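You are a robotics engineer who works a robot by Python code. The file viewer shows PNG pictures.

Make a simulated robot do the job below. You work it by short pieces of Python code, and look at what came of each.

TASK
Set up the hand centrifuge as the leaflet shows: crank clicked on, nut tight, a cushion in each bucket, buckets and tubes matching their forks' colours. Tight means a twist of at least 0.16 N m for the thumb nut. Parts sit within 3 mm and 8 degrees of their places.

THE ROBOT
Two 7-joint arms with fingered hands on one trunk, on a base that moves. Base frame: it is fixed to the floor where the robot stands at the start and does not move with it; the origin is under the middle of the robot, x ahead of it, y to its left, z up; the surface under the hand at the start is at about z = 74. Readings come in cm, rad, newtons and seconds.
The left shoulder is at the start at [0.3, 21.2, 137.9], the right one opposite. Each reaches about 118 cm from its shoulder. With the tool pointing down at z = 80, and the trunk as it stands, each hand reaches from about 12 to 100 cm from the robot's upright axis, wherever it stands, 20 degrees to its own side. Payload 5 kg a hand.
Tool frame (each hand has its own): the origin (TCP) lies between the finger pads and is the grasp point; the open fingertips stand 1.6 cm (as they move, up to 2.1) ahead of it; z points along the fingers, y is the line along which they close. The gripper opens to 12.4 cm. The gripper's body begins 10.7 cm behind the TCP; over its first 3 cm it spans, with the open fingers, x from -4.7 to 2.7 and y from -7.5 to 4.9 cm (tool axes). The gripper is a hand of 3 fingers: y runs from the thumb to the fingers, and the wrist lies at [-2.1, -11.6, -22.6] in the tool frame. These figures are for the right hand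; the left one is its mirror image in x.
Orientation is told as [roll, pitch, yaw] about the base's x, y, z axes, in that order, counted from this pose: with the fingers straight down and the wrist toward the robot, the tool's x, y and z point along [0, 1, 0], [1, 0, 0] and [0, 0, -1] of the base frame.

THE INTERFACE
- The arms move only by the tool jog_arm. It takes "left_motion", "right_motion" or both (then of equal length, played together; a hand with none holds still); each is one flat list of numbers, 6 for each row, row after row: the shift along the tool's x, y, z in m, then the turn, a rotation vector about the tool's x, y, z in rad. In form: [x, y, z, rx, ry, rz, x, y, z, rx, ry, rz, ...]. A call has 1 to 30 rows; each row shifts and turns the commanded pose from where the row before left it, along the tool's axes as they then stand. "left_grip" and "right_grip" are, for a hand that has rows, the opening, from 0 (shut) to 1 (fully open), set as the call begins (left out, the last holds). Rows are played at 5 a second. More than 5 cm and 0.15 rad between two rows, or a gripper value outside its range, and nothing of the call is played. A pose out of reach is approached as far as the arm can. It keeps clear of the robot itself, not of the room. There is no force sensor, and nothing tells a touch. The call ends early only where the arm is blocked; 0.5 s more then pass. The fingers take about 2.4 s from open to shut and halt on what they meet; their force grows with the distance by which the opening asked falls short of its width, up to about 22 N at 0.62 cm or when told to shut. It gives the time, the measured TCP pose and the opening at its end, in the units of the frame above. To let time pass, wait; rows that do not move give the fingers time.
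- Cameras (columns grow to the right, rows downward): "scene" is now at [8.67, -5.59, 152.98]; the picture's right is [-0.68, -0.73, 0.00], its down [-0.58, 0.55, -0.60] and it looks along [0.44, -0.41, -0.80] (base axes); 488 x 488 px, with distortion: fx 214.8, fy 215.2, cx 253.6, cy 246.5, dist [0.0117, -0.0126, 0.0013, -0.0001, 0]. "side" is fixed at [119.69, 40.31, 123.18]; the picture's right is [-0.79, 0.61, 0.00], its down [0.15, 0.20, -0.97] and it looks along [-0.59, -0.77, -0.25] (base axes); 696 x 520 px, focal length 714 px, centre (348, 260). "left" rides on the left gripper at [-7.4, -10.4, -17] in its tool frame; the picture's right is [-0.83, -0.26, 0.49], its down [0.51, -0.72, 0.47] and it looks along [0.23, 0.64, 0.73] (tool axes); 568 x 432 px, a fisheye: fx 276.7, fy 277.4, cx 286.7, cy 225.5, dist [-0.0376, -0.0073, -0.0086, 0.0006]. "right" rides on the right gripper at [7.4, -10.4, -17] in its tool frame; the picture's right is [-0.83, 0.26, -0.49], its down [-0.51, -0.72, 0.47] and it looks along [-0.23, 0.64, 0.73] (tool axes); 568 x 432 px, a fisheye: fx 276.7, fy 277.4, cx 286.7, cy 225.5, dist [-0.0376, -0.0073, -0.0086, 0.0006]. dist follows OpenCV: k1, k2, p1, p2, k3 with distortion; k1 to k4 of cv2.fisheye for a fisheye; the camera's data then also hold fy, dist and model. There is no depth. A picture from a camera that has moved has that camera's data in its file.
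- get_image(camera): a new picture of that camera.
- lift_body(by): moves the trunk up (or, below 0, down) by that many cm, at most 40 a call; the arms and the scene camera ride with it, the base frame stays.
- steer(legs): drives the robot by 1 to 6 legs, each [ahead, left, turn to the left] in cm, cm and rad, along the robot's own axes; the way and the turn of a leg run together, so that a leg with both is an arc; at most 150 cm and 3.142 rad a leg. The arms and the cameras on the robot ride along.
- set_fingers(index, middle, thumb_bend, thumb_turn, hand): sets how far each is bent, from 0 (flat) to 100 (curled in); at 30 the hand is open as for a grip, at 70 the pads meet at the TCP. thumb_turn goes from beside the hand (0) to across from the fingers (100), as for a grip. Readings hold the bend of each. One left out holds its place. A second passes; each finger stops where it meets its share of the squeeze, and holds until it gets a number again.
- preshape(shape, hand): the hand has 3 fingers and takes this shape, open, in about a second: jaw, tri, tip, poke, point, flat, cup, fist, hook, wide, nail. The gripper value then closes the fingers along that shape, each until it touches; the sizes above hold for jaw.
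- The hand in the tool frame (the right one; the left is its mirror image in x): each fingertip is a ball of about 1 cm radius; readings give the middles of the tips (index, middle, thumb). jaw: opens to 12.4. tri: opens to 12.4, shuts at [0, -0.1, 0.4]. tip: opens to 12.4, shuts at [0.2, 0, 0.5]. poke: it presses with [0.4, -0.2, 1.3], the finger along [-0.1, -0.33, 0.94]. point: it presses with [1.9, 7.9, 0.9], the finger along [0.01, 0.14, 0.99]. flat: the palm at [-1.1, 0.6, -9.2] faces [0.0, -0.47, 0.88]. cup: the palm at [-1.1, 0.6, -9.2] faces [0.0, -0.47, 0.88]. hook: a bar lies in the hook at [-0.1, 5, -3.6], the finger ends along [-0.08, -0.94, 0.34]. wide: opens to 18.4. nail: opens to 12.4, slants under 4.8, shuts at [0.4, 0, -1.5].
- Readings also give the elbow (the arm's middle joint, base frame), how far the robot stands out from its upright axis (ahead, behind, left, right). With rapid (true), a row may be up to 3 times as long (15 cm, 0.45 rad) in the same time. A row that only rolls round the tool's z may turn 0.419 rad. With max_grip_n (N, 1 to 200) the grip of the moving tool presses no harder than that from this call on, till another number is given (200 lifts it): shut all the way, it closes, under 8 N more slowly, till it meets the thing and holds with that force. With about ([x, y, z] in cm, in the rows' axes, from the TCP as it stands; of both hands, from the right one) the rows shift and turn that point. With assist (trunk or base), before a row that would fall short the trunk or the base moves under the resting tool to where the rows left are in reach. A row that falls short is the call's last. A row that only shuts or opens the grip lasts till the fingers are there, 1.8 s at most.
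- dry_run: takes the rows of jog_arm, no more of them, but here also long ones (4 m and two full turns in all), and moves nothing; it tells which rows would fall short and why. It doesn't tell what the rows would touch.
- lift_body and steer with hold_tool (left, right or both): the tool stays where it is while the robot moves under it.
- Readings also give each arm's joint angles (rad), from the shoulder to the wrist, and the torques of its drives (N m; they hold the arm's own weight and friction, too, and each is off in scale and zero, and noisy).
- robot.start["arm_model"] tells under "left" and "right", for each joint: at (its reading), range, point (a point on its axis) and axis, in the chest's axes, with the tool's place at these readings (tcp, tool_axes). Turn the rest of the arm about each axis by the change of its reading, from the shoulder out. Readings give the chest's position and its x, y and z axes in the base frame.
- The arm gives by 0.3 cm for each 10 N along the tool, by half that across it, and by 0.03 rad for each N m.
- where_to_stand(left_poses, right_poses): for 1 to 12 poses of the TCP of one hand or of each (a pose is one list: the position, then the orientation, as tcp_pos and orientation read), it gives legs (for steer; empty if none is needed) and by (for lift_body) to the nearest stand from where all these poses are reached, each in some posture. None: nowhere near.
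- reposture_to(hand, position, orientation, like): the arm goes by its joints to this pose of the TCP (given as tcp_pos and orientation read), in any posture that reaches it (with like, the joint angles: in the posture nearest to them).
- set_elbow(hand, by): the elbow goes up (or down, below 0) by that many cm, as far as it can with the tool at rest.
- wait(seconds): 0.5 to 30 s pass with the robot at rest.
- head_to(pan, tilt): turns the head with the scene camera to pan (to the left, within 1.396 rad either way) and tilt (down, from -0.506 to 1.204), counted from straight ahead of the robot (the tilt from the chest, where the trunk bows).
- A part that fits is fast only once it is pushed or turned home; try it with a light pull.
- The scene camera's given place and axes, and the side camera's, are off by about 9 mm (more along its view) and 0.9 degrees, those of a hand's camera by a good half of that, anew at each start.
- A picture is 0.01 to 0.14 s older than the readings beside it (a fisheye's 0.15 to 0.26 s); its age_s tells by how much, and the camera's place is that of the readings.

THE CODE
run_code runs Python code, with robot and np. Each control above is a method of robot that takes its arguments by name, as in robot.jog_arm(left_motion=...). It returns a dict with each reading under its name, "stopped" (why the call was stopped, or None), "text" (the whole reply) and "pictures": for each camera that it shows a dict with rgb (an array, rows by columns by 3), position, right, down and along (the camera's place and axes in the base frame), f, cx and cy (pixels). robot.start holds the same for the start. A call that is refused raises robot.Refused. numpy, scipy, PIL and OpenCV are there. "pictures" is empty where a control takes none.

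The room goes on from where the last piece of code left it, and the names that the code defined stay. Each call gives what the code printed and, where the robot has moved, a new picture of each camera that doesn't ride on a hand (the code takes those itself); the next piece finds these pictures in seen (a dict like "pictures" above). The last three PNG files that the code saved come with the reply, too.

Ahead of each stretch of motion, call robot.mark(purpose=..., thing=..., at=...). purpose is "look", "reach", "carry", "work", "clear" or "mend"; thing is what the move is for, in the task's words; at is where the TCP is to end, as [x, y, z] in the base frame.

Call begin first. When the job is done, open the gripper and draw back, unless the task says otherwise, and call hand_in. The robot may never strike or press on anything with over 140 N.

Request:
begin()

```text
The code runs in /workdir/runs/start0.
clock: 0.0
left_tcp_pos: [79.84, -8.55, 108.73]
left_orientation: [-0.001, -0.001, 0.0]
left_gripper_width: 12.36
left_shape: jaw
left_bend: [30.0, 30.0, 30.0, 97.0]
left_fingertips: [[-0.86, 7.05, 0.43], [1.59, 7.16, 0.58], [0.02, -7.22, 0.23]]
left_joint angles: [1.171, 0.175, -0.937, 1.454, 0.426, -1.571, 0.876]
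left_joint torques: [48.63, -4.22, 17.06, 12.24, -1.28, 0.96, 0.35]
left_elbow: [42.48, 26.85, 116.2]
right_tcp_pos: [40.25, -58.15, 114.68]
right_orientation: [0.0, 0.001, 0.001]
right_gripper_width: 12.37
right_shape: jaw
right_bend: [30.0, 30.0, 30.0, 97.0]
right_fingertips: [[0.89, 7.06, 0.35], [-1.58, 7.15, 0.48], [0.05, -7.21, 0.19]]
right_joint angles: [0.227, 0.585, 0.826, 2.203, 0.88, -2.011, -0.187]
right_joint torques: [11.35, 36.2, 9.59, 10.01, 0.13, 1.07, 0.09]
right_elbow: [6.99, -50.0, 99.93]
trunk travel left (down, up): [-56.3, 0.0]
robot x, y, heading: [-0.12, 0.09, -0.002]
stands out: [89.3, 26.0, 35.7, 66.6]
chest position: [-1.63, -0.1, 138.05]
chest axes: [[0.9931, 0.0, -0.1172], [0.0, 1.0, 0.0], [0.1172, 0.0, 0.9931]]
head pan, tilt: [-0.752, 0.927]
at 0 s; pictures: scene, side
```

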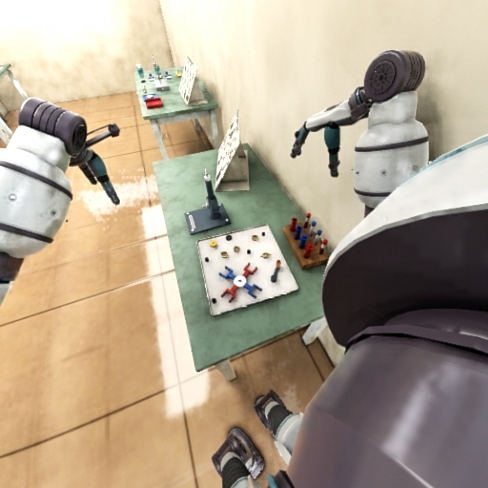

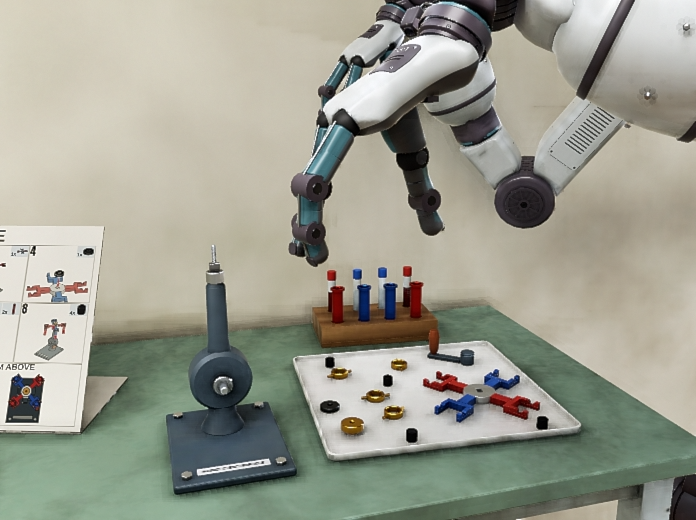

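```python
from PIL import Image
import cv2, json
print(robot.start.keys())
print(robot.start['arm_model'])
def show(p,name,s=2,crop=None):
    a=p['rgb'] if isinstance(p,dict) else p
    if crop: a=a[crop[1]:crop[3],crop[0]:crop[2]]
    Image.fromarray(np.ascontiguousarray(a)).resize((int(a.shape[1]*s),int(a.shape[0]*s)),Image.LANCZOS).save(name)
P0={}
for c in ['scene','side','left','right']:
    r=robot.get_image(camera=c)
    P0[c]=r['pictures'][c]
    print(c,{k:v for k,v in P0[c].items() if k!='rgb'})
show(P0['left'],'l.png');show(P0['right'],'r.png');show(P0['scene'],'s.png',5,(140,100,350,330))
```

```text
dict_keys(['stopped', 'text', 'clock', 'left_tcp_pos', 'left_orientation', 'left_gripper_width', 'left_shape', 'left_bend', 'left_fingertips', 'left_joint angles', 'left_joint torques', 'left_elbow', 'right_tcp_pos', 'right_orientation', 'right_gripper_width', 'right_shape', 'right_bend', 'right_fingertips', 'right_joint angles', 'right_joint torques', 'right_elbow', 'trunk travel left (down, up)', 'robot x, y, heading', 'stands out', 'chest position', 'chest axes', 'head pan, tilt', 'pictures', 'arm_model'])
{'left': {'at': [1.17077, 0.17436, -0.93707, 1.45403, 0.42656, -1.57132, 0.87563], 'range': [[-1.15192, 2.96706], [-0.40143, 2.56563], [-2.56563, 2.56563], [0.03491, 2.51327], [-2.86234, 2.86234], [-2.00713, 2.00713], [-3.00197, 3.00197]], 'point': [[2.0, 12.79, 0.0], [2.0, 21.17, 0.0], [15.02, 23.66, -5.5], [46.68, 26.62, -16.58], [56.31, 16.72, -11.9], [70.19, -6.35, 1.4], [73.99, -6.35, -2.57]], 'axis': [[0.0, -1.0, 0.0], [0.3894, 0.0, 0.9211], [-0.9071, -0.1734, 0.3835], [-0.2192, -0.5831, -0.7822], [-0.4625, 0.768, -0.443], [-0.555, -0.6404, -0.5309], [-0.6912, -0.0001, 0.7227]], 'slides': [False, False, False, False, False, False, False], 'tcp': [84.33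, -8.48, -19.64], 'tool_axes': [[0.0, 1.0, 0.0001], [0.9931, -0.0001, 0.1171], [0.1171, 0.0001, -0.9931]]}, 'right': {'at': [0.22654, 0.58521, 0.82519, 2.20261, 0.87965, -2.0101, -0.18658], 'range': [[-1.15192, 2.96706], [-0.40143, 2.56563], [-2.56563, 2.56563], [0.03491, 2.51327], [-2.86234, 2.86234], [-2.00713, 2.00713], [-3.00197, 3.00197]], 'point': [[2.0, -12.8, 0.0], [2.0, -21.17, 0.0], [4.69, -29.1, -11.66], [13.0, -49.8, -36.9], [19.69, -55.07, -25.06], [30.18, -60.12, 2.62], [33.98, -60.12, -1.36]], 'axis': [[0.0, -1.0, 0.0], [-0.9744, 0.0, -0.2246], [0.1872, -0.5523, -0.8123], [-0.8001, -0.5655, 0.2001], [0.3493, -0.1681, 0.9218], [-0.1342, -0.9826, -0.1283], [0.6908, 0.0001, -0.7231]], 'slides': [False, False, False, False, False, False, False], 'tcp': [44.31, -57.98, -18.43], 'tool_axes': [[0.0001, 1.0, 0.0002], [0.9932, -0.0001, 0.1165], [0.1165, 0.0002, -0.9932]]}}
scene {'position': array([  8.67,  -5.59, 152.98]), 'right': array([-0.6833, -0.7301,  0.    ]), 'down': array([-0.5837,  0.5462, -0.6008]), 'along': array([ 0.4386, -0.4106, -0.7994]), 'f': 214.8, 'cx': 253.6, 'cy': 246.5, 'fy': 215.2, 'dist': array([ 0.0117, -0.0126,  0.0013, -0.0001,  0.    ]), 'model': 'radial', 'age_s': 0.083}
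side {'position': array([119.69,  40.31, 123.18]), 'right': array([-0.7924,  0.61  ,  0.    ]), 'down': array([ 0.1527,  0.1983, -0.9682]), 'along': array([-0.5906, -0.7672, -0.2503]), 'f': 714.3, 'cx': 348.0, 'cy': 260.0, 'age_s': 0.088}
left {'position': array([ 69.4 , -15.79, 125.71]), 'right': array([-0.2616, -0.8299, -0.4928]), 'down': array([-0.7223,  0.507 , -0.4703]), 'along': array([ 0.6402,  0.2329, -0.7321]), 'f': 276.7, 'cx': 286.7, 'cy': 225.5, 'fy': 277.4, 'dist': array([-0.0376, -0.0073, -0.0086,  0.0006]), 'model': 'fisheye', 'age_s': 0.237}
right {'position': array([ 29.66, -50.65, 131.66]), 'right': array([ 0.2619, -0.8307,  0.4914]), 'down': array([-0.7229, -0.5062, -0.4703]), 'along': array([ 0.6393, -0.2321, -0.7331]), 'f': 276.7, 'cx': 286.7, 'cy': 225.5, 'fy': 277.4, 'dist': array([-0.0376, -0.0073, -0.0086,  0.0006]), 'model': 'fisheye', 'age_s': 0.24}
at 0 s; pictures: l.png, r.png, s.png
```

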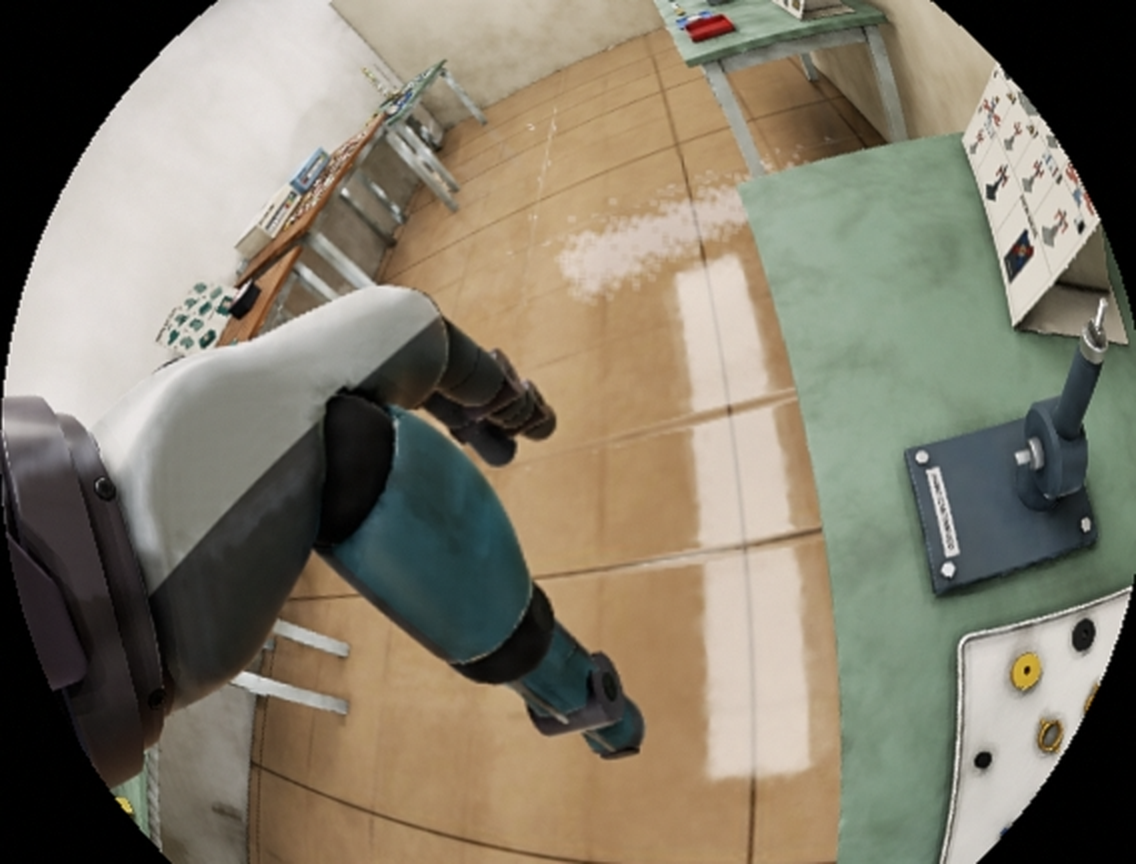

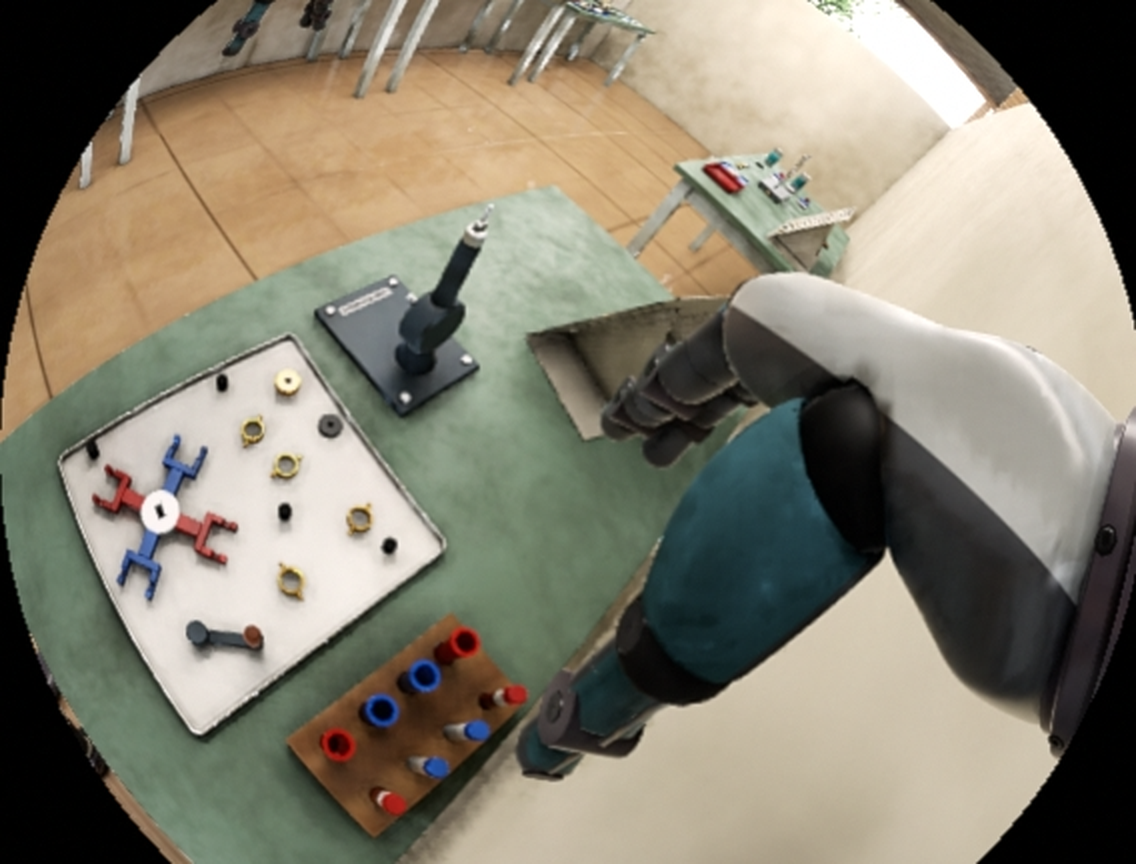

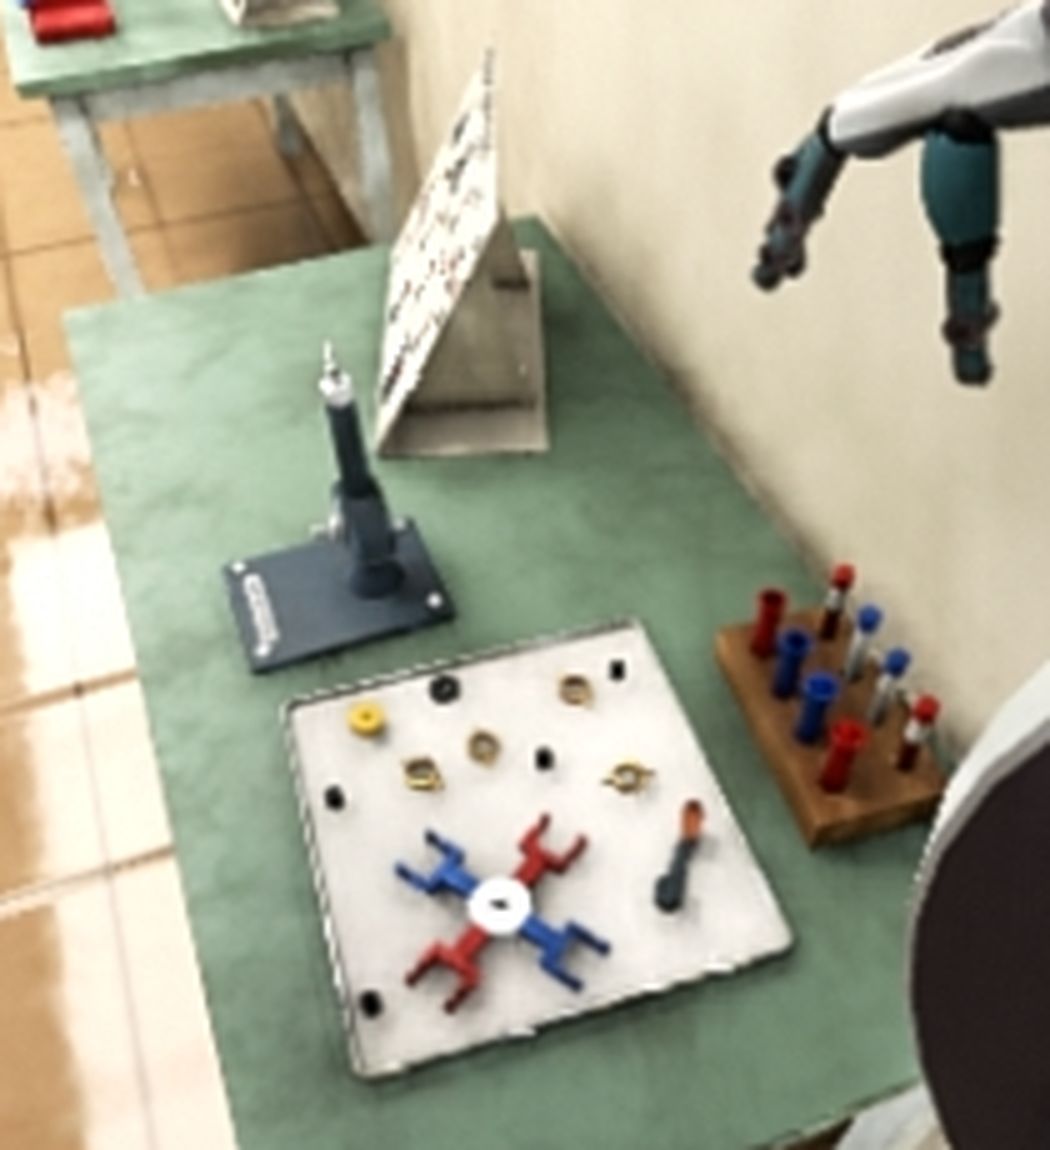

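```python
from scipy.spatial.transform import Rotation as Rot
from scipy.optimize import least_squares
np.set_printoptions(precision=3,suppress=True,linewidth=150)
def camR(p): return np.array([p['right'],p['down'],p['along']],float).T
def Kmat(p): return np.array([[p['f'],0,p['cx']],[0,p.get('fy',p['f']),p['cy']],[0,0,1.]])
def rays(p,uv):
    uv=np.array(uv,float).reshape(-1,1,2)
    m=p.get('model')
    if m=='fisheye':
        x=(uv[:,0,0]-p['cx'])/p['f'];y=(uv[:,0,1]-p['cy'])/p['fy'];rd=np.hypot(x,y)+1e-12
        th=rd.copy();k=p['dist']
        for _ in range(20):
            f=th*(1+k[0]*th**2+k[1]*th**4+k[2]*th**6+k[3]*th**8)-rd
            d=1+3*k[0]*th**2+5*k[1]*th**4+7*k[2]*th**6+9*k[3]*th**8
            th=th-f/d
        v=np.stack([np.sin(th)*x/rd,np.sin(th)*y/rd,np.cos(th)],1)
    elif m=='radial':
        n=cv2.undistortPoints(uv,Kmat(p),np.array(p['dist'])).reshape(-1,2); v=np.c_[n,np.ones(len(n))]
    else:
        v=np.c_[(uv[:,0,0]-p['cx'])/p['f'],(uv[:,0,1]-p['cy'])/p['f'],np.ones(len(uv))]
    v=v/np.linalg.norm(v,axis=1)[:,None]
    return v@camR(p).T
def proj(p,X):
    X=np.array(X,float).reshape(-1,3); c=(X-p['position'])@camR(p)
    m=p.get('model')
    if m=='fisheye':
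        r=np.hypot(c[:,0],c[:,1])+1e-12; th=np.arctan2(r,c[:,2]);k=p['dist']
        rd=th*(1+k[0]*th**2+k[1]*th**4+k[2]*th**6+k[3]*th**8)
        return np.c_[p['cx']+p['f']*rd*c[:,0]/r,p['cy']+p['fy']*rd*c[:,1]/r]
    x=c[:,0]/c[:,2];y=c[:,1]/c[:,2]
    if m=='radial':
        k1,k2,p1,p2,k3=p['dist'];r2=x*x+y*y;s=1+k1*r2+k2*r2**2+k3*r2**3
        x,y=x*s+2*p1*x*y+p2*(r2+2*x*x),y*s+p1*(r2+2*y*y)+2*p2*x*y
    return np.c_[p['cx']+p['f']*x,p['cy']+p.get('fy',p['f'])*y]
def onz(p,uv,z):
    d=rays(p,uv);t=(z-p['position'][2])/d[:,2];return p['position']+d*t[:,None]
def tri(obs):
    A=np.zeros((3,3));b=np.zeros(3)
    for p,uv in obs:
        d=rays(p,uv)[0];M=np.eye(3)-np.outer(d,d);A+=M;b+=M@p['position']
    X=np.linalg.solve(A,b)
    return X,[np.round(proj(p,X)[0]-uv,1) for p,uv in obs]
def sc(u,v): return (140+(u+.5)/5-.5,100+(v+.5)/5-.5)
def h2(u,v): return ((u+.5)/2-.5,(v+.5)/2-.5)
S,D,L,R=P0['scene'],P0['side'],P0['left'],P0['right']
print('spindle top',tri([(S,sc(328,342)),(D,(213,245)),(L,h2(1103,299)),(R,h2(491,205))]))
print('nut',tri([(S,sc(366,716)),(D,(352,422)),(L,h2(1026,670)),(R,h2(288,380))]))
print('washer',tri([(S,sc(444,688)),(D,(329,405)),(L,h2(1083,634)),(R,h2(330,425))]))
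print('rotor',tri([(S,sc(499,904)),(D,(480,389)),(R,h2(160,511))]))
print('bucket1',tri([(S,sc(770,598)),(D,(337,288)),(R,h2(465,641))]))
print('bucket4',tri([(S,sc(848,733)),(D,(416,283)),(R,h2(338,744))]))
print('table corners',onz(S,[(196,371),sc(66,315),sc(540,215)],74))
print('leaflet',onz(S,[sc(378,455),sc(547,448)],74), onz(D,[(80,433),(0,432)],74))
print('plate',onz(D,[(175,490),(297,472),(268,402),(166,416)],75))
show(D,'d1.png',5,(0,215,130,445));show(D,'d2.png',3,(280,250,600,470));show(D,'d3.png',4,(150,230,310,505))
```

```text
spindle top (array([ 78.643, -43.049, 101.702]), [array([-2.1,  3.1]), array([-4.9, -0.3]), array([ 6.7, -1.9]), array([ 1.1, -0.8])])
nut (array([ 64.557, -31.731,  76.319]), [array([-1.7,  1.8]), array([-5.8,  0.6]), array([4.7, 1.8]), array([ 0.6, -1.3])])
washer (array([ 62.976, -39.279,  75.406]), [array([-1.8,  1.8]), array([-5.2,  1.3]), array([4.7, 1.4]), array([ 0.6, -1.3])])
rotor (array([ 41.788, -28.65 ,  76.489]), [array([-0.4,  1.6]), array([-5. , -2.2]), array([-0.9,  0.1])])
bucket1 (array([ 44.199, -61.903,  85.592]), [array([-0.9,  1.7]), array([-2.7, -3.2]), array([0.5, 1.5])])
bucket4 (array([ 30.644, -55.241,  85.596]), [array([-1.2,  1.7]), array([-3.2, -2.7]), array([-0.,  2.])])
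table corners [[  28.33     1.218   74.   ]
 [ 146.456  -44.913   74.   ]
 [ 123.319 -106.979   74.   ]]
leaflet [[ 96.123 -57.403  74.   ]
 [ 83.858 -72.348  74.   ]] [[ 93.688 -55.864  74.   ]
 [102.622 -63.112  74.   ]]
plate [[ 89.729 -32.646  75.   ]
 [ 75.897 -27.069  75.   ]
 [ 68.385 -46.316  75.   ]
 [ 82.612 -51.44   75.   ]]
at 0 s; pictures: d1.png, d2.png, d3.png
```

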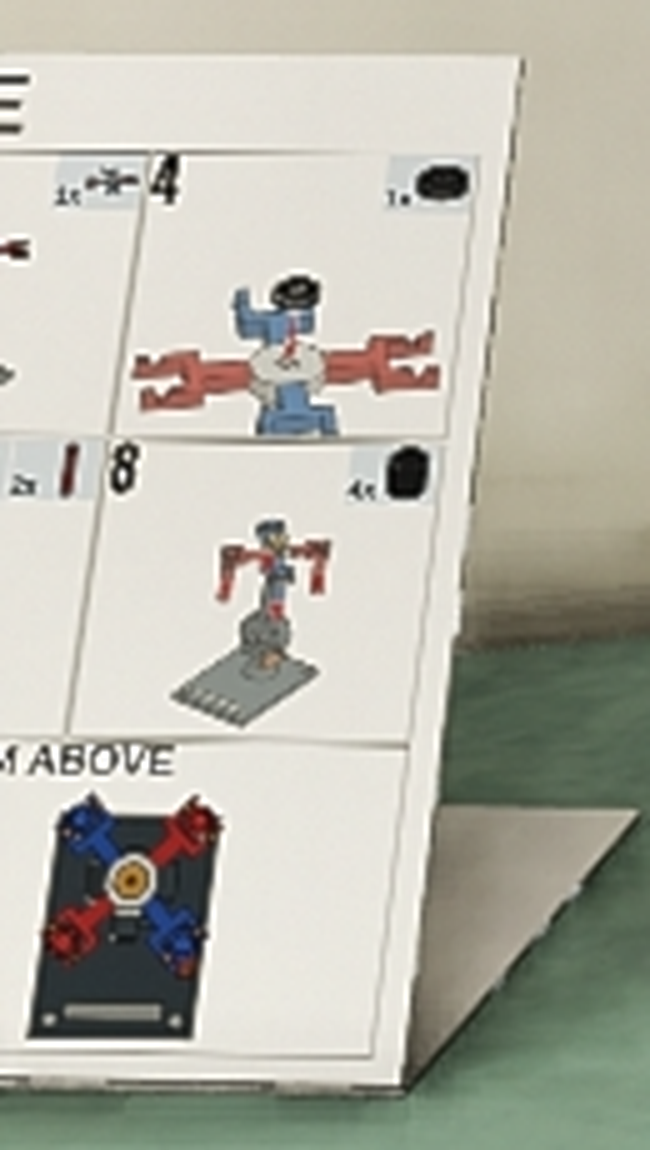

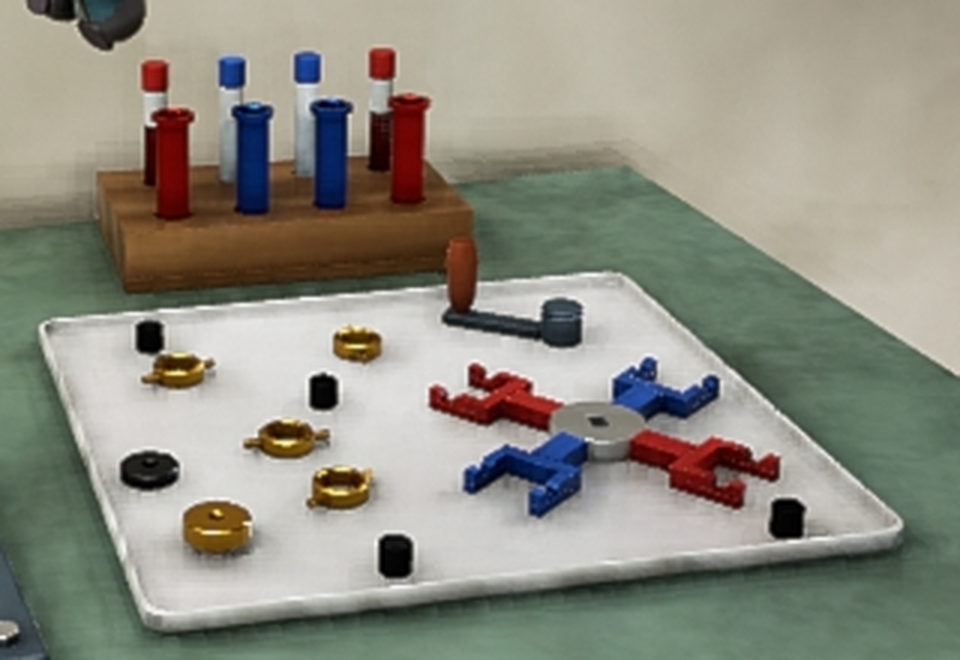

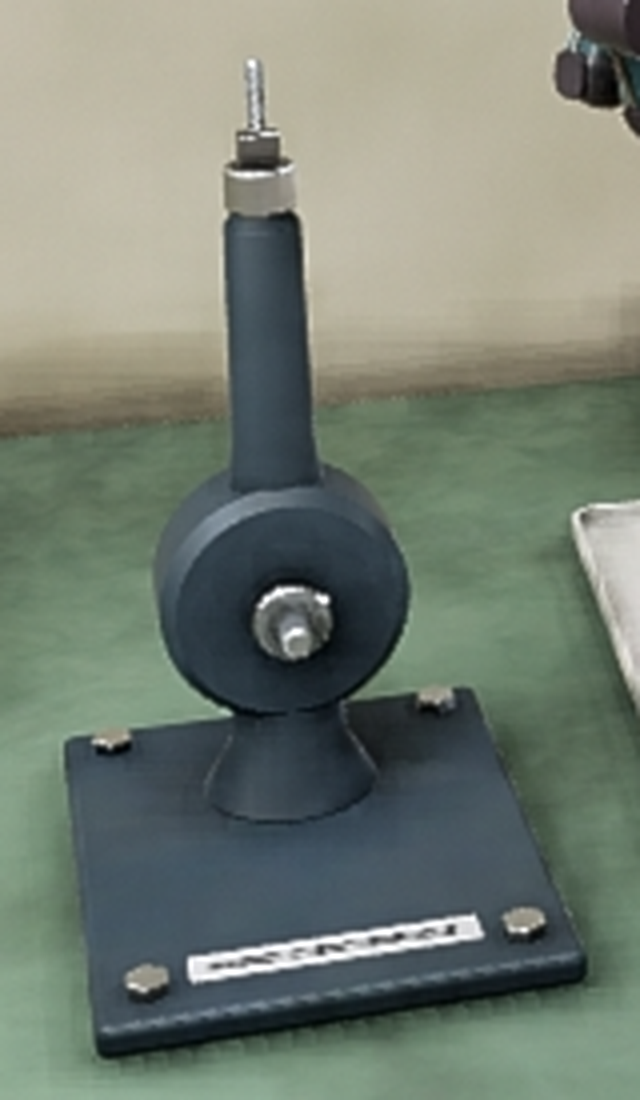

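```python
U=np.array([0.932,-0.363,0]);U/=np.linalg.norm(U);N=np.array([-U[1],U[0],0])
def un(X): X=np.array(X,float);return np.stack([X@U,X@N,X[...,2]],-1)
for nm,o in [('BR',[(S,sc(378,455)),(D,(80.5,433)),(L,h2(1013,326))]),('TR',[(S,sc(497,215)),(D,(104,226.5)),(L,h2(1101,224))]),('BL',[(S,sc(385,268)),(L,h2(962,138))]),('shaft',[(D,(224,390)),(L,h2(1016,458)),(S,sc(310,530))])]:
    X,e=tri(o);print(nm,X,un(X),e)
print(un(onz(S,[sc(385,268)],74)),un(onz(S,[sc(492,45)],102)))
print(un(onz(S,[(196,371),sc(66,315),sc(540,215)],74)))
print('tray',un(onz(S,[sc(285,705),sc(635,622),sc(795,945),sc(360,1078)],75.5)))
print(robot.start['text'])
show(L,'l.png',6,(470,20,568,180))
```

```text
BR [ 94.641 -54.996  74.939] [108.148 -16.898  74.939] [array([-2.1,  1.8]), array([-6. , -1.7]), array([ 5. , -0.1])]
TR [ 85.622 -63.068  99.588] [102.673 -27.693  99.588] [array([-8.2,  8.7]), array([-0.6, 14.1]), array([ 12.5, -21.5])]
BL [131.4   -84.796  71.548] [153.216 -31.325  71.548] [array([ 0. , -0.5]), array([0. , 0.8])]
shaft [ 80.414 -38.367  83.626] [88.856 -6.566 83.626] [array([-4.9, -2.4]), array([ 4.4, -0.8]), array([-1.7,  2.1])]
[[148.346 -30.266  74.   ]] [[140.501 -44.677 102.   ]]
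[[ 25.956  11.416  74.   ]
 [152.77   11.303  74.   ]
 [153.736 -54.929  74.   ]]
tray [[ 77.077  -0.622  75.5  ]
 [ 74.572 -34.744  75.5  ]
 [ 38.424 -32.458  75.5  ]
 [ 40.921   2.024  75.5  ]]
clock: 0.0
left_tcp_pos: [79.84, -8.55, 108.73]
left_orientation: [-0.001, -0.001, 0.0]
left_gripper_width: 12.36
left_shape: jaw
left_bend: [30.0, 30.0, 30.0, 97.0]
left_fingertips: [[-0.86, 7.05, 0.43], [1.59, 7.16, 0.58], [0.02, -7.22, 0.23]]
left_joint angles: [1.171, 0.175, -0.937, 1.454, 0.426, -1.571, 0.876]
left_joint torques: [48.63, -4.22, 17.06, 12.24, -1.28, 0.96, 0.35]
left_elbow: [42.48, 26.85, 116.2]
right_tcp_pos: [40.25, -58.15, 114.68]
right_orientation: [0.0, 0.001, 0.001]
right_gripper_width: 12.37
right_shape: jaw
right_bend: [30.0, 30.0, 30.0, 97.0]
right_fingertips: [[0.89, 7.06, 0.35], [-1.58, 7.15, 0.48], [0.05, -7.21, 0.19]]
right_joint angles: [0.227, 0.585, 0.826, 2.203, 0.88, -2.011, -0.187]
right_joint torques: [11.35, 36.2, 9.59, 10.01, 0.13, 1.07, 0.09]
right_elbow: [6.99, -50.0, 99.93]
trunk travel left (down, up): [-56.3, 0.0]
robot x, y, heading: [-0.12, 0.09, -0.002]
stands out: [89.3, 26.0, 35.7, 66.6]
chest position: [-1.63, -0.1, 138.05]
chest axes: [[0.9931, 0.0, -0.1172], [0.0, 1.0, 0.0], [0.1172, 0.0, 0.9931]]
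head pan, tilt: [-0.752, 0.927]
at 0 s; pictures: l.png
```

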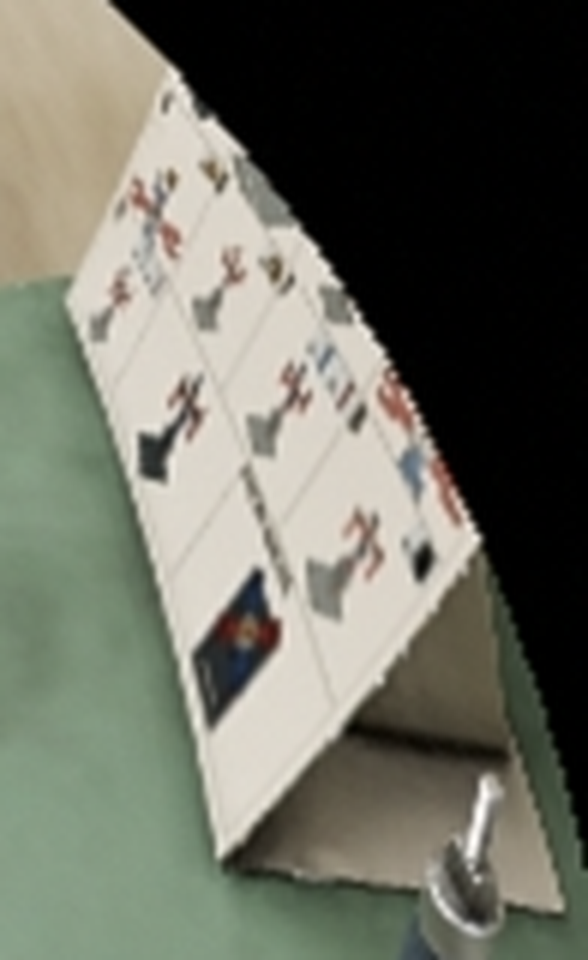

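```python
def xyz(u,n,z): return u*U+n*N+np.array([0,0,z])
HEAD=np.arctan2(-N[1],-N[0])
def leg(p0,h0,p1,h1):
    th=h1-h0;d=np.array(p1[:2])-np.array(p0[:2]);c,s=np.cos(h0),np.sin(h0);d=np.array([c*d[0]+s*d[1],-s*d[0]+c*d[1]])
    if abs(th)<1e-6: return [float(d[0]),float(d[1]),0.]
    V=np.array([[np.sin(th),-(1-np.cos(th))],[1-np.cos(th),np.sin(th)]])/th
    v=np.linalg.solve(V,d);return [float(v[0]),float(v[1]),float(th)]
p1=xyz(8,40,0);p2=xyz(80,43,0)
legs=[leg([-0.12,0.09],0,p1,-0.55),leg(p1,-0.55,p2,HEAD)]
print(HEAD,legs,p1,p2)
robot.mark(purpose='reach',thing='hand centrifuge',at=[float(v) for v in xyz(71,-37,108.7)])
r=robot.steer(legs=legs)
print(r['text'])
```

```text
-1.9422052942898955 [[12.105167472942778, 39.48594900498817, -0.55], [47.62036181842044, 62.064998565813674, -1.3922052942898955]] [21.972 34.369  0.   ] [90.151 11.034  0.   ]
clock: 9.7
left_tcp_pos: [53.66, -60.2, 108.8]
left_orientation: [0.001, 0.003, -1.947]
left_gripper_width: 12.36
left_shape: jaw
left_bend: [30.0, 30.0, 30.0, 97.0]
left_fingertips: [[-0.86, 7.05, 0.43], [1.59, 7.16, 0.58], [0.02, -7.22, 0.23]]
left_joint angles: [1.171, 0.175, -0.937, 1.454, 0.426, -1.571, 0.876]
left_joint torques: [46.82, -3.4, 17.3, 12.76, -1.21, 1.07, 0.48]
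left_elbow: [100.09, -38.87, 116.23]
right_tcp_pos: [22.12, -5.39, 114.62]
right_orientation: [0.0, -0.001, -1.947]
right_gripper_width: 12.35
right_shape: jaw
right_bend: [30.0, 30.0, 30.0, 97.0]
right_fingertips: [[0.89, 7.06, 0.35], [-1.58, 7.15, 0.48], [0.05, -7.21, 0.19]]
right_joint angles: [0.227, 0.585, 0.826, 2.203, 0.88, -2.011, -0.187]
right_joint torques: [11.29, 35.97, 9.77, 9.8, 0.16, 1.09, 0.05]
right_elbow: [41.59, 22.41, 100.05]
trunk travel left (down, up): [-56.4, 0.0]
robot x, y, heading: [90.89, 10.69, -1.946]
stands out: [89.3, 26.0, 35.6, 66.7]
chest position: [91.35, 12.43, 138.04]
chest axes: [[-0.3631, -0.9244, -0.1167], [0.9308, -0.3656, 0.0004], [-0.043, -0.1085, 0.9932]]
head pan, tilt: [-0.752, 0.927]
cut short: leg 2
at 10 s; pictures: scene, side
```

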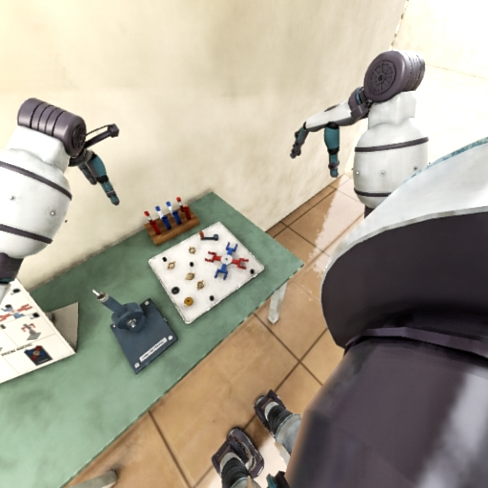

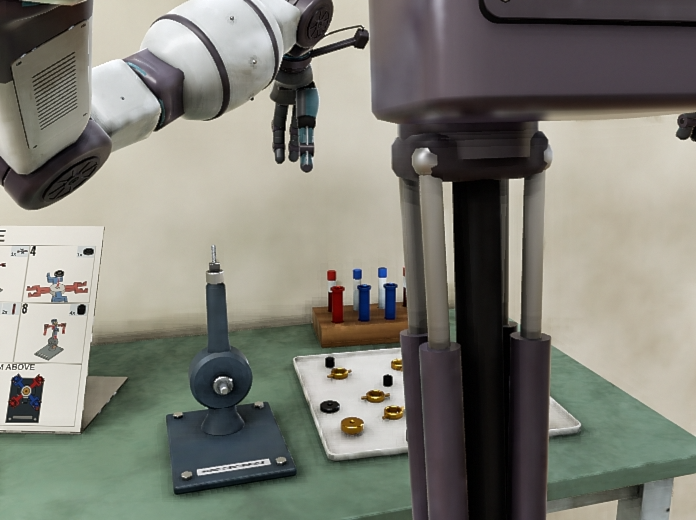

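```python
print(r['stopped'])
from scipy.spatial.transform import Slerp
R0=np.array([[0,1,0],[1,0,0],[0,0,-1.]]).T
def o2R(o): return Rot.from_euler('xyz',o).as_matrix()@R0
def R2o(Rm): return Rot.from_matrix(Rm@R0.T).as_euler('xyz')
def rv(v): return Rot.from_rotvec(v).as_matrix()
Z=np.array([0,0,1.])
last=r; LOG=[]
def pose(h,rr=None):
    rr=rr or last
    return np.array(rr[h+'_tcp_pos'],float),o2R(rr[h+'_orientation'])
def Rd(yaw=0,fwd=0,side=0):
    # tool down; yaw (deg, left +) from facing the table; fwd: fingers tilt ahead; side: fingers tilt to the hand's left
    return rv(Z*(HEAD+np.radians(yaw)))@rv([0,-np.radians(fwd),0])@rv([np.radians(side),0,0])@R0
PIC={}
def snap(c,name=None):
    global last
    rr=robot.get_image(camera=c);p=dict(rr['pictures'][c]);p['cam']=c
    if 'left_tcp_pos' in rr: last=rr
    p['r']=last
    if c in('left','right'): p['tp'],p['tR']=pose(c)
    if name: PIC[name]=p
    return p
for c in P0:
    P0[c]['cam']=c;P0[c]['r']=robot.start;PIC[c[:2]+'0']=P0[c]
    if c in('left','right'): P0[c]['tp'],P0[c]['tR']=pose(c,robot.start)
rr=robot.get_image(camera='left');print(rr.keys())
snap('left','le1');snap('right','ri1');snap('scene','sc1');snap('side','si1')
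MOUNT={}
for h,k in(('left','le'),('right','ri')):
    for j in '01':
        p=PIC[k+j];t=p['tR'].T@(p['position']-p['tp']);Rm=p['tR'].T@camR(p);print(h,t,Rm.T.ravel())
    MOUNT[h]=(t,Rot.from_matrix(Rm).as_matrix())
def vcam(h,P,Rm):
    p=dict(PIC[h[:2]+'0']);t,M=MOUNT[h];p['position']=P+Rm@t;C=Rm@M;p['right'],p['down'],p['along']=C.T;p['tp']=P;p['tR']=Rm;return p
LF=[xyz(108,-17,74),xyz(148,-30,74),xyz(145,-41,102),xyz(104.5,-28,102)]
def drawpts(p,pts,img=None,col=(255,0,0),close=True,s=1):
    img=np.ascontiguousarray(p['rgb'].copy()) if img is None else img
    pts=np.array(pts);q=[]
    for i in range(len(pts)-(0 if close else 1)):
        q+=list(np.linspace(pts[i],pts[(i+1)%len(pts)],8))
    cv2.polylines(img,[np.round(proj(p,q)*s).astype(np.int32)],False,col,1);return img
ims=[]
for P,Rm in [(xyz(132,-7,93),Rd(10,20)),(xyz(128,-8,96),Rd(30,20)),(xyz(134,-9,92),Rd(20,15)),(xyz(130,-10,92),Rd(25,25))]:
    p=vcam('left',P,Rm);p['rgb']=PIC['le1']['rgb'];ims.append(drawpts(p,LF));print(un(p['position']))
show(np.vstack([np.hstack(ims[:2]),np.hstack(ims[2:])]),'a.png',1)
show(PIC['le1'],'l.png')
```

```text
None
dict_keys(['stopped', 'text', 'taken', 'pictures'])
left [ -7.257 -10.423 -16.983] [-0.829 -0.262  0.493  0.507 -0.723  0.469  0.234  0.639  0.733]
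left [ -7.498 -10.447 -16.966] [-0.831 -0.259  0.493  0.506 -0.72   0.475  0.232  0.644  0.729]
right [  7.511 -10.599 -16.969] [-0.831  0.261 -0.492 -0.505 -0.723  0.471 -0.233  0.64   0.732]
right [  7.235 -10.356 -17.13 ] [-0.83   0.264 -0.491 -0.508 -0.721  0.471 -0.23   0.64   0.733]
[121.904   7.08  105.37 ]
[113.697   1.778 108.37 ]
[122.001   2.044 105.684]
[116.173   1.911 102.962]
at 10 s; pictures: a.png, l.png
```

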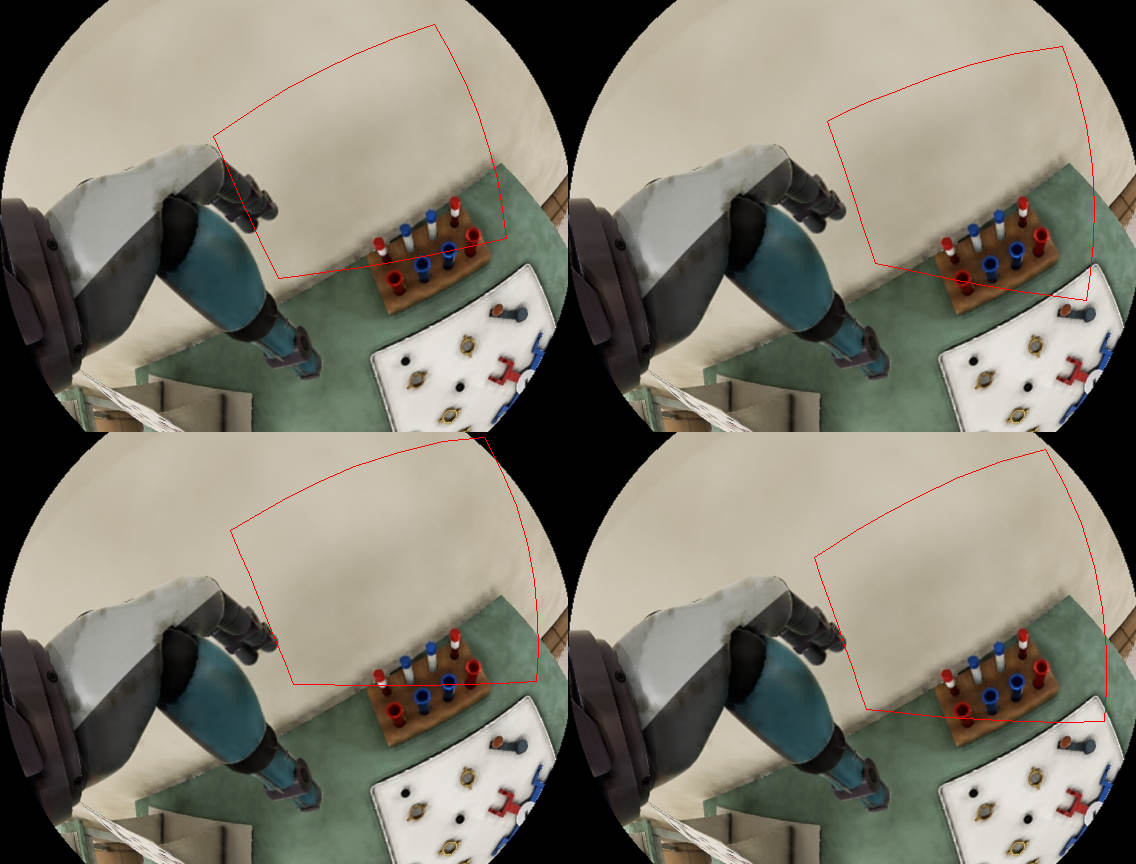

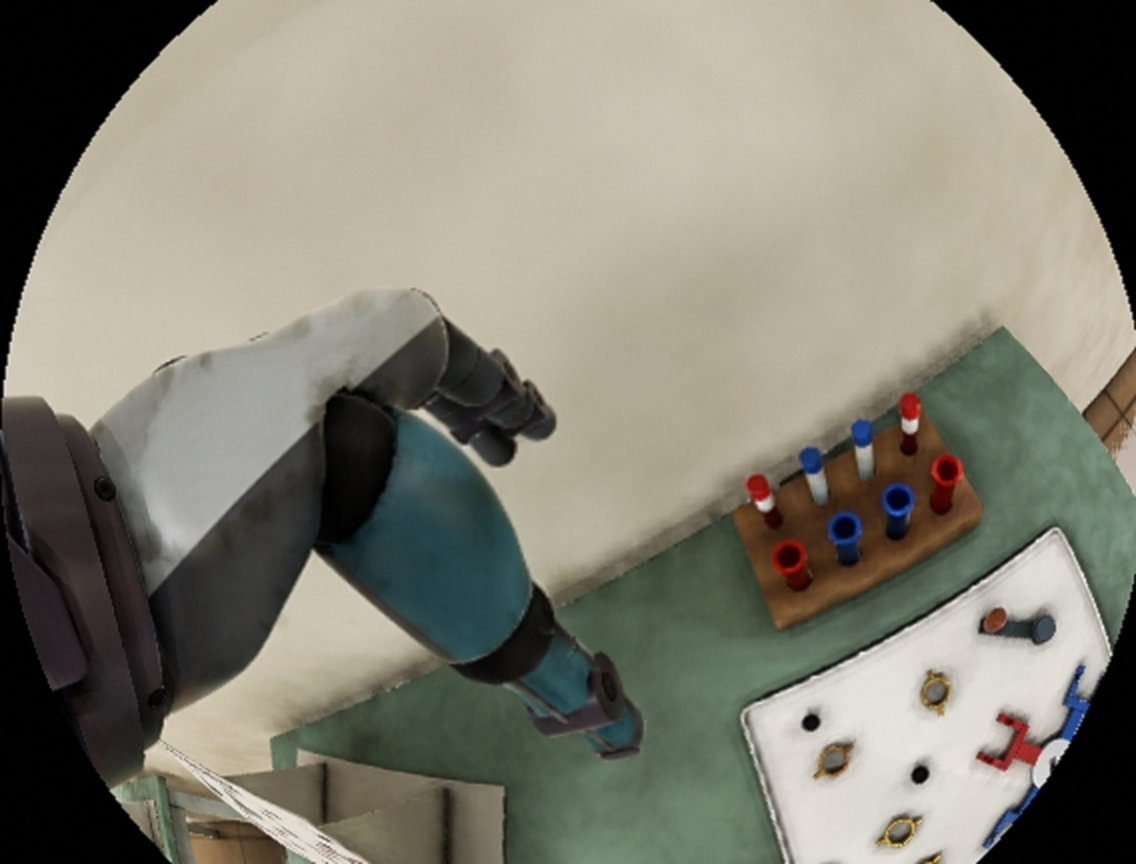

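```python
CMD={h:pose(h) for h in('left','right')}
def dense(P0_,R0_,wps,cut=4.):
    Ps=[np.array(P0_,float)]+[np.array(w[0],float) for w in wps];Rs=[R0_]+[w[1] for w in wps]
    out=[(Ps[0],Rs[0])];n=len(Ps)
    def lerp(a,b,t): return (a[0]+(b[0]-a[0])*t,a[1]@rv(Rot.from_matrix(a[1].T@b[1]).as_rotvec()*t))
    W=list(zip(Ps,Rs));cur=W[0]
    for i in range(1,n):
        c=(wps[i-1][2] if len(wps[i-1])>2 else cut) if i<n-1 else 0
        if c>0:
            la=np.linalg.norm(Ps[i]-Ps[i-1])+1e-9;lb=np.linalg.norm(Ps[i+1]-Ps[i])+1e-9
            a=lerp(W[i],W[i-1],min(.5,c/la));b=lerp(W[i],W[i+1],min(.5,c/lb))
            out+=[lerp(cur,a,t) for t in np.linspace(0,1,40)[1:]]
            out+=[lerp(lerp(a,W[i],t),lerp(W[i],b,t),t) for t in np.linspace(0,1,20)[1:]];cur=b
        else:
            out+=[lerp(cur,W[i],t) for t in np.linspace(0,1,40)[1:]];cur=W[i]
    return out,lerp
def plan(h,wps,v=3.5,w=0.12,n=None,cut=4.,start=None,ease=True):
    P,Rm=start or CMD[h];d,lerp=dense(P,Rm,wps,cut)
    s=np.r_[0,np.cumsum([max(np.linalg.norm(b[0]-a[0])/v,Rot.from_matrix(a[1].T@b[1]).magnitude()/w)+1e-9 for a,b in zip(d,d[1:])])]
    if n is None:
        n=max(1,int(np.ceil(s[-1]+(1.5 if ease and s[-1]>2 else 0))))
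    wt=np.ones(n)
    if ease and n>3: wt[0]=.55;wt[-1]=.3;wt[-2]=.7
    ts=np.cumsum(wt)/wt.sum()*s[-1];rows=[];poses=[]
    for t in ts:
        i=min(np.searchsorted(s,t),len(s)-1);i=max(i,1);q=lerp(d[i-1],d[i],np.clip((t-s[i-1])/(s[i]-s[i-1]),0,1))
        rows.append(np.r_[Rm.T@(q[0]-P)/100,Rot.from_matrix(Rm.T@q[1]).as_rotvec()]);P,Rm=q;poses.append(q)
    return np.array(rows),poses
def brief(rr,hs=('left','right')):
    s='t=%.1f stopped=%s'%(rr['clock'],rr['stopped'])
    for h in hs:
        P,Rm=pose(h,rr);e=P-CMD[h][0]
        s+='\n %s un=%s err=%s rerr=%s w=%.2f bend=%s q=%s elb=%s'%(h,un(P).round(2),un(e).round(2),un(Rot.from_matrix(Rm@CMD[h][1].T).as_rotvec()).round(3),rr[h+'_gripper_width'],rr[h+'_bend'],np.round(rr[h+'_joint angles'],2),un(rr[h+'_elbow']).round(0))
    ex=[l for l in rr['text'].split('\n') if l.split(':')[0] not in rr or l.startswith('stopped')]
    print(s,ex if ex else '')
def go(left=None,right=None,lg=None,rg=None,dry=False,v=3.5,w=0.12,cut=4.,n=None,ease=True,quiet=False,**kw):
    global last
    W={h:x for h,x in(('left',left),('right',right)) if x is not None}
    nn=n or max(len(plan(h,x,v,w,None,cut,ease=ease)[0]) for h,x in W.items())
    PL={h:plan(h,x,v,w,nn,cut,ease=ease) for h,x in W.items()}
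    for i0 in range(0,nn,30):
        a={h+'_motion':[float(x) for x in PL[h][0][i0:i0+30].ravel()] for h in W}
        if dry:
            print(nn,robot.dry_run(**a)['text']);return
        if lg is not None: a['left_grip']=float(lg)
        if rg is not None: a['right_grip']=float(rg)
        rr=robot.jog_arm(**a,**kw);last=rr
        for h in W: CMD[h]=PL[h][1][min(i0+29,nn-1)]
        LOG.append((dict(CMD),rr))
        if rr['stopped']: break
    if not quiet or rr['stopped']: brief(rr,tuple(W))
    return rr
def mark(p,t,at): robot.mark(purpose=p,thing=t,at=[float(round(x,1)) for x in at])
CMD['left']=(CMD['left'][0],rv(Z*(-1.947))@R0);CMD['right']=(CMD['right'][0],rv(Z*(-1.947))@R0)
wp=[(xyz(110,-10,110),Rd(12,8),10),(xyz(134,-9,92),Rd(20,15))]
go(left=wp,dry=True)
```

```text
24 every row is in reach
left fingertips at the last pose, as now bent (base frame): [[120.5, -64.0, 93.4], [123.0, -64.0, 93.3], [121.7, -50.1, 89.9]]
at 10 s; pictures: scene, side
```

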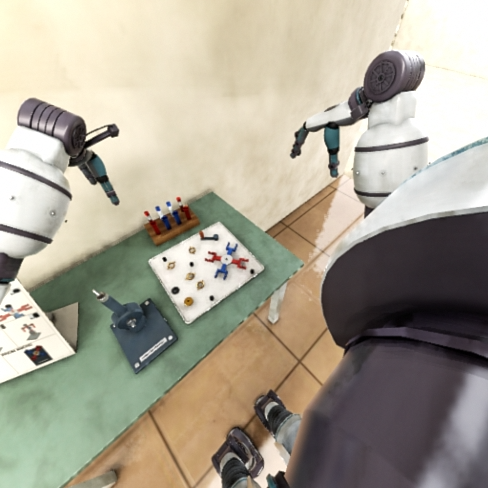

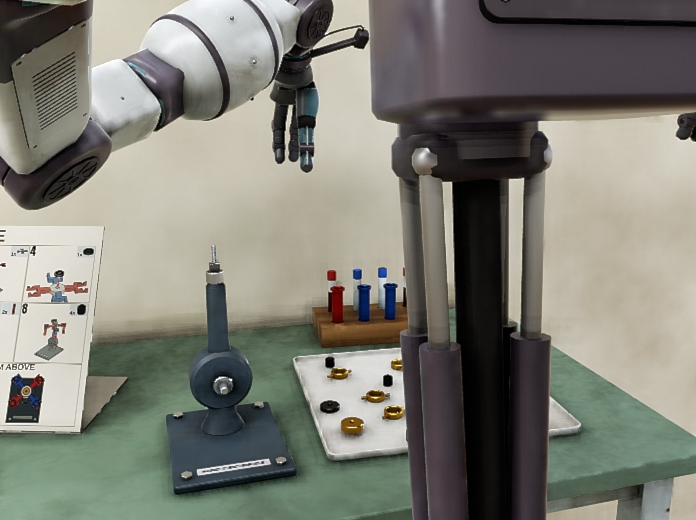

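```python
mark('look','leaflet',wp[-1][0])
robot.head_to(pan=0.0,tilt=0.8)
go(left=wp)
p=snap('left','le2');snap('scene','sc2');show(p,'l.png',2)
```

```text
t=16.5 stopped=None
 left un=[134.19  -8.98  92.15] err=[0.19 0.02 0.15] rerr=[-0.     0.003 -0.003] w=12.37 bend=[30.0, 30.0, 30.0, 97.0] q=[ 0.04  1.55 -0.58  2.08  0.06 -0.8   1.73] elb=[150.  39. 135.]
at 16 s; pictures: scene, side, l.png
```

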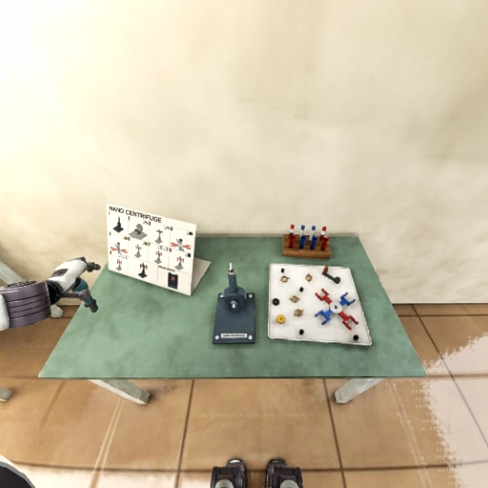

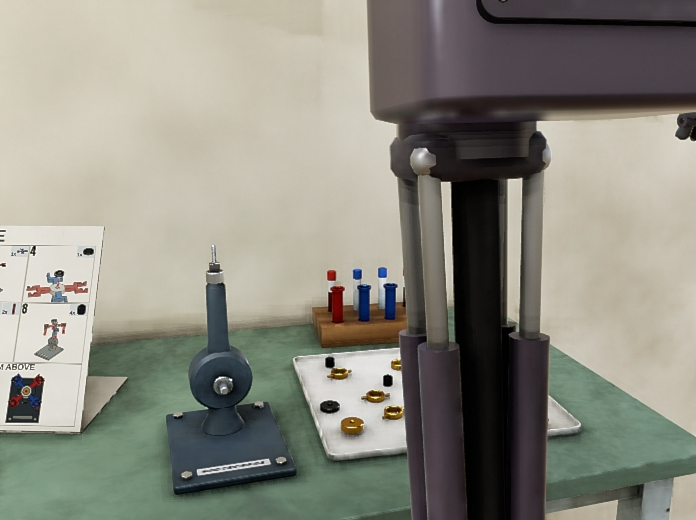

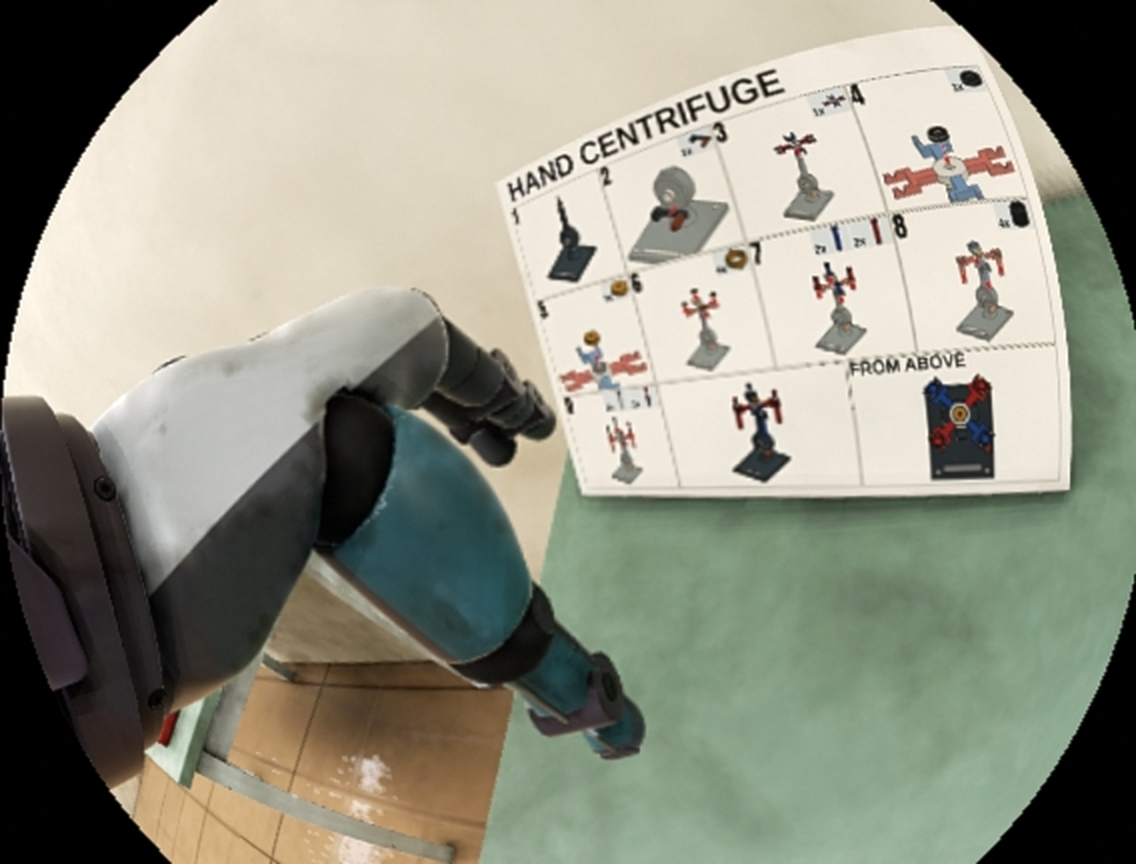

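```python
def snapn(c,name=None,n=4):
    ps=[snap(c) for _ in range(n)];p=ps[-1]
    p['rgb']=np.round(np.mean([q['rgb'].astype(float) for q in ps],0)).astype(np.uint8)
    if name: PIC[name]=p
    return p
a=snap('left')['rgb'].astype(float);b=snap('left')['rgb'].astype(float);print(np.std(a-b))
p=PIC['le2']
show(p,'a.png',8,(245,45,400,200));show(p,'b.png',8,(380,25,535,180));show(p,'c.png',6,(275,160,540,255))
```

```text
1.7217741135586346
at 16 s; pictures: a.png, b.png, c.png
```

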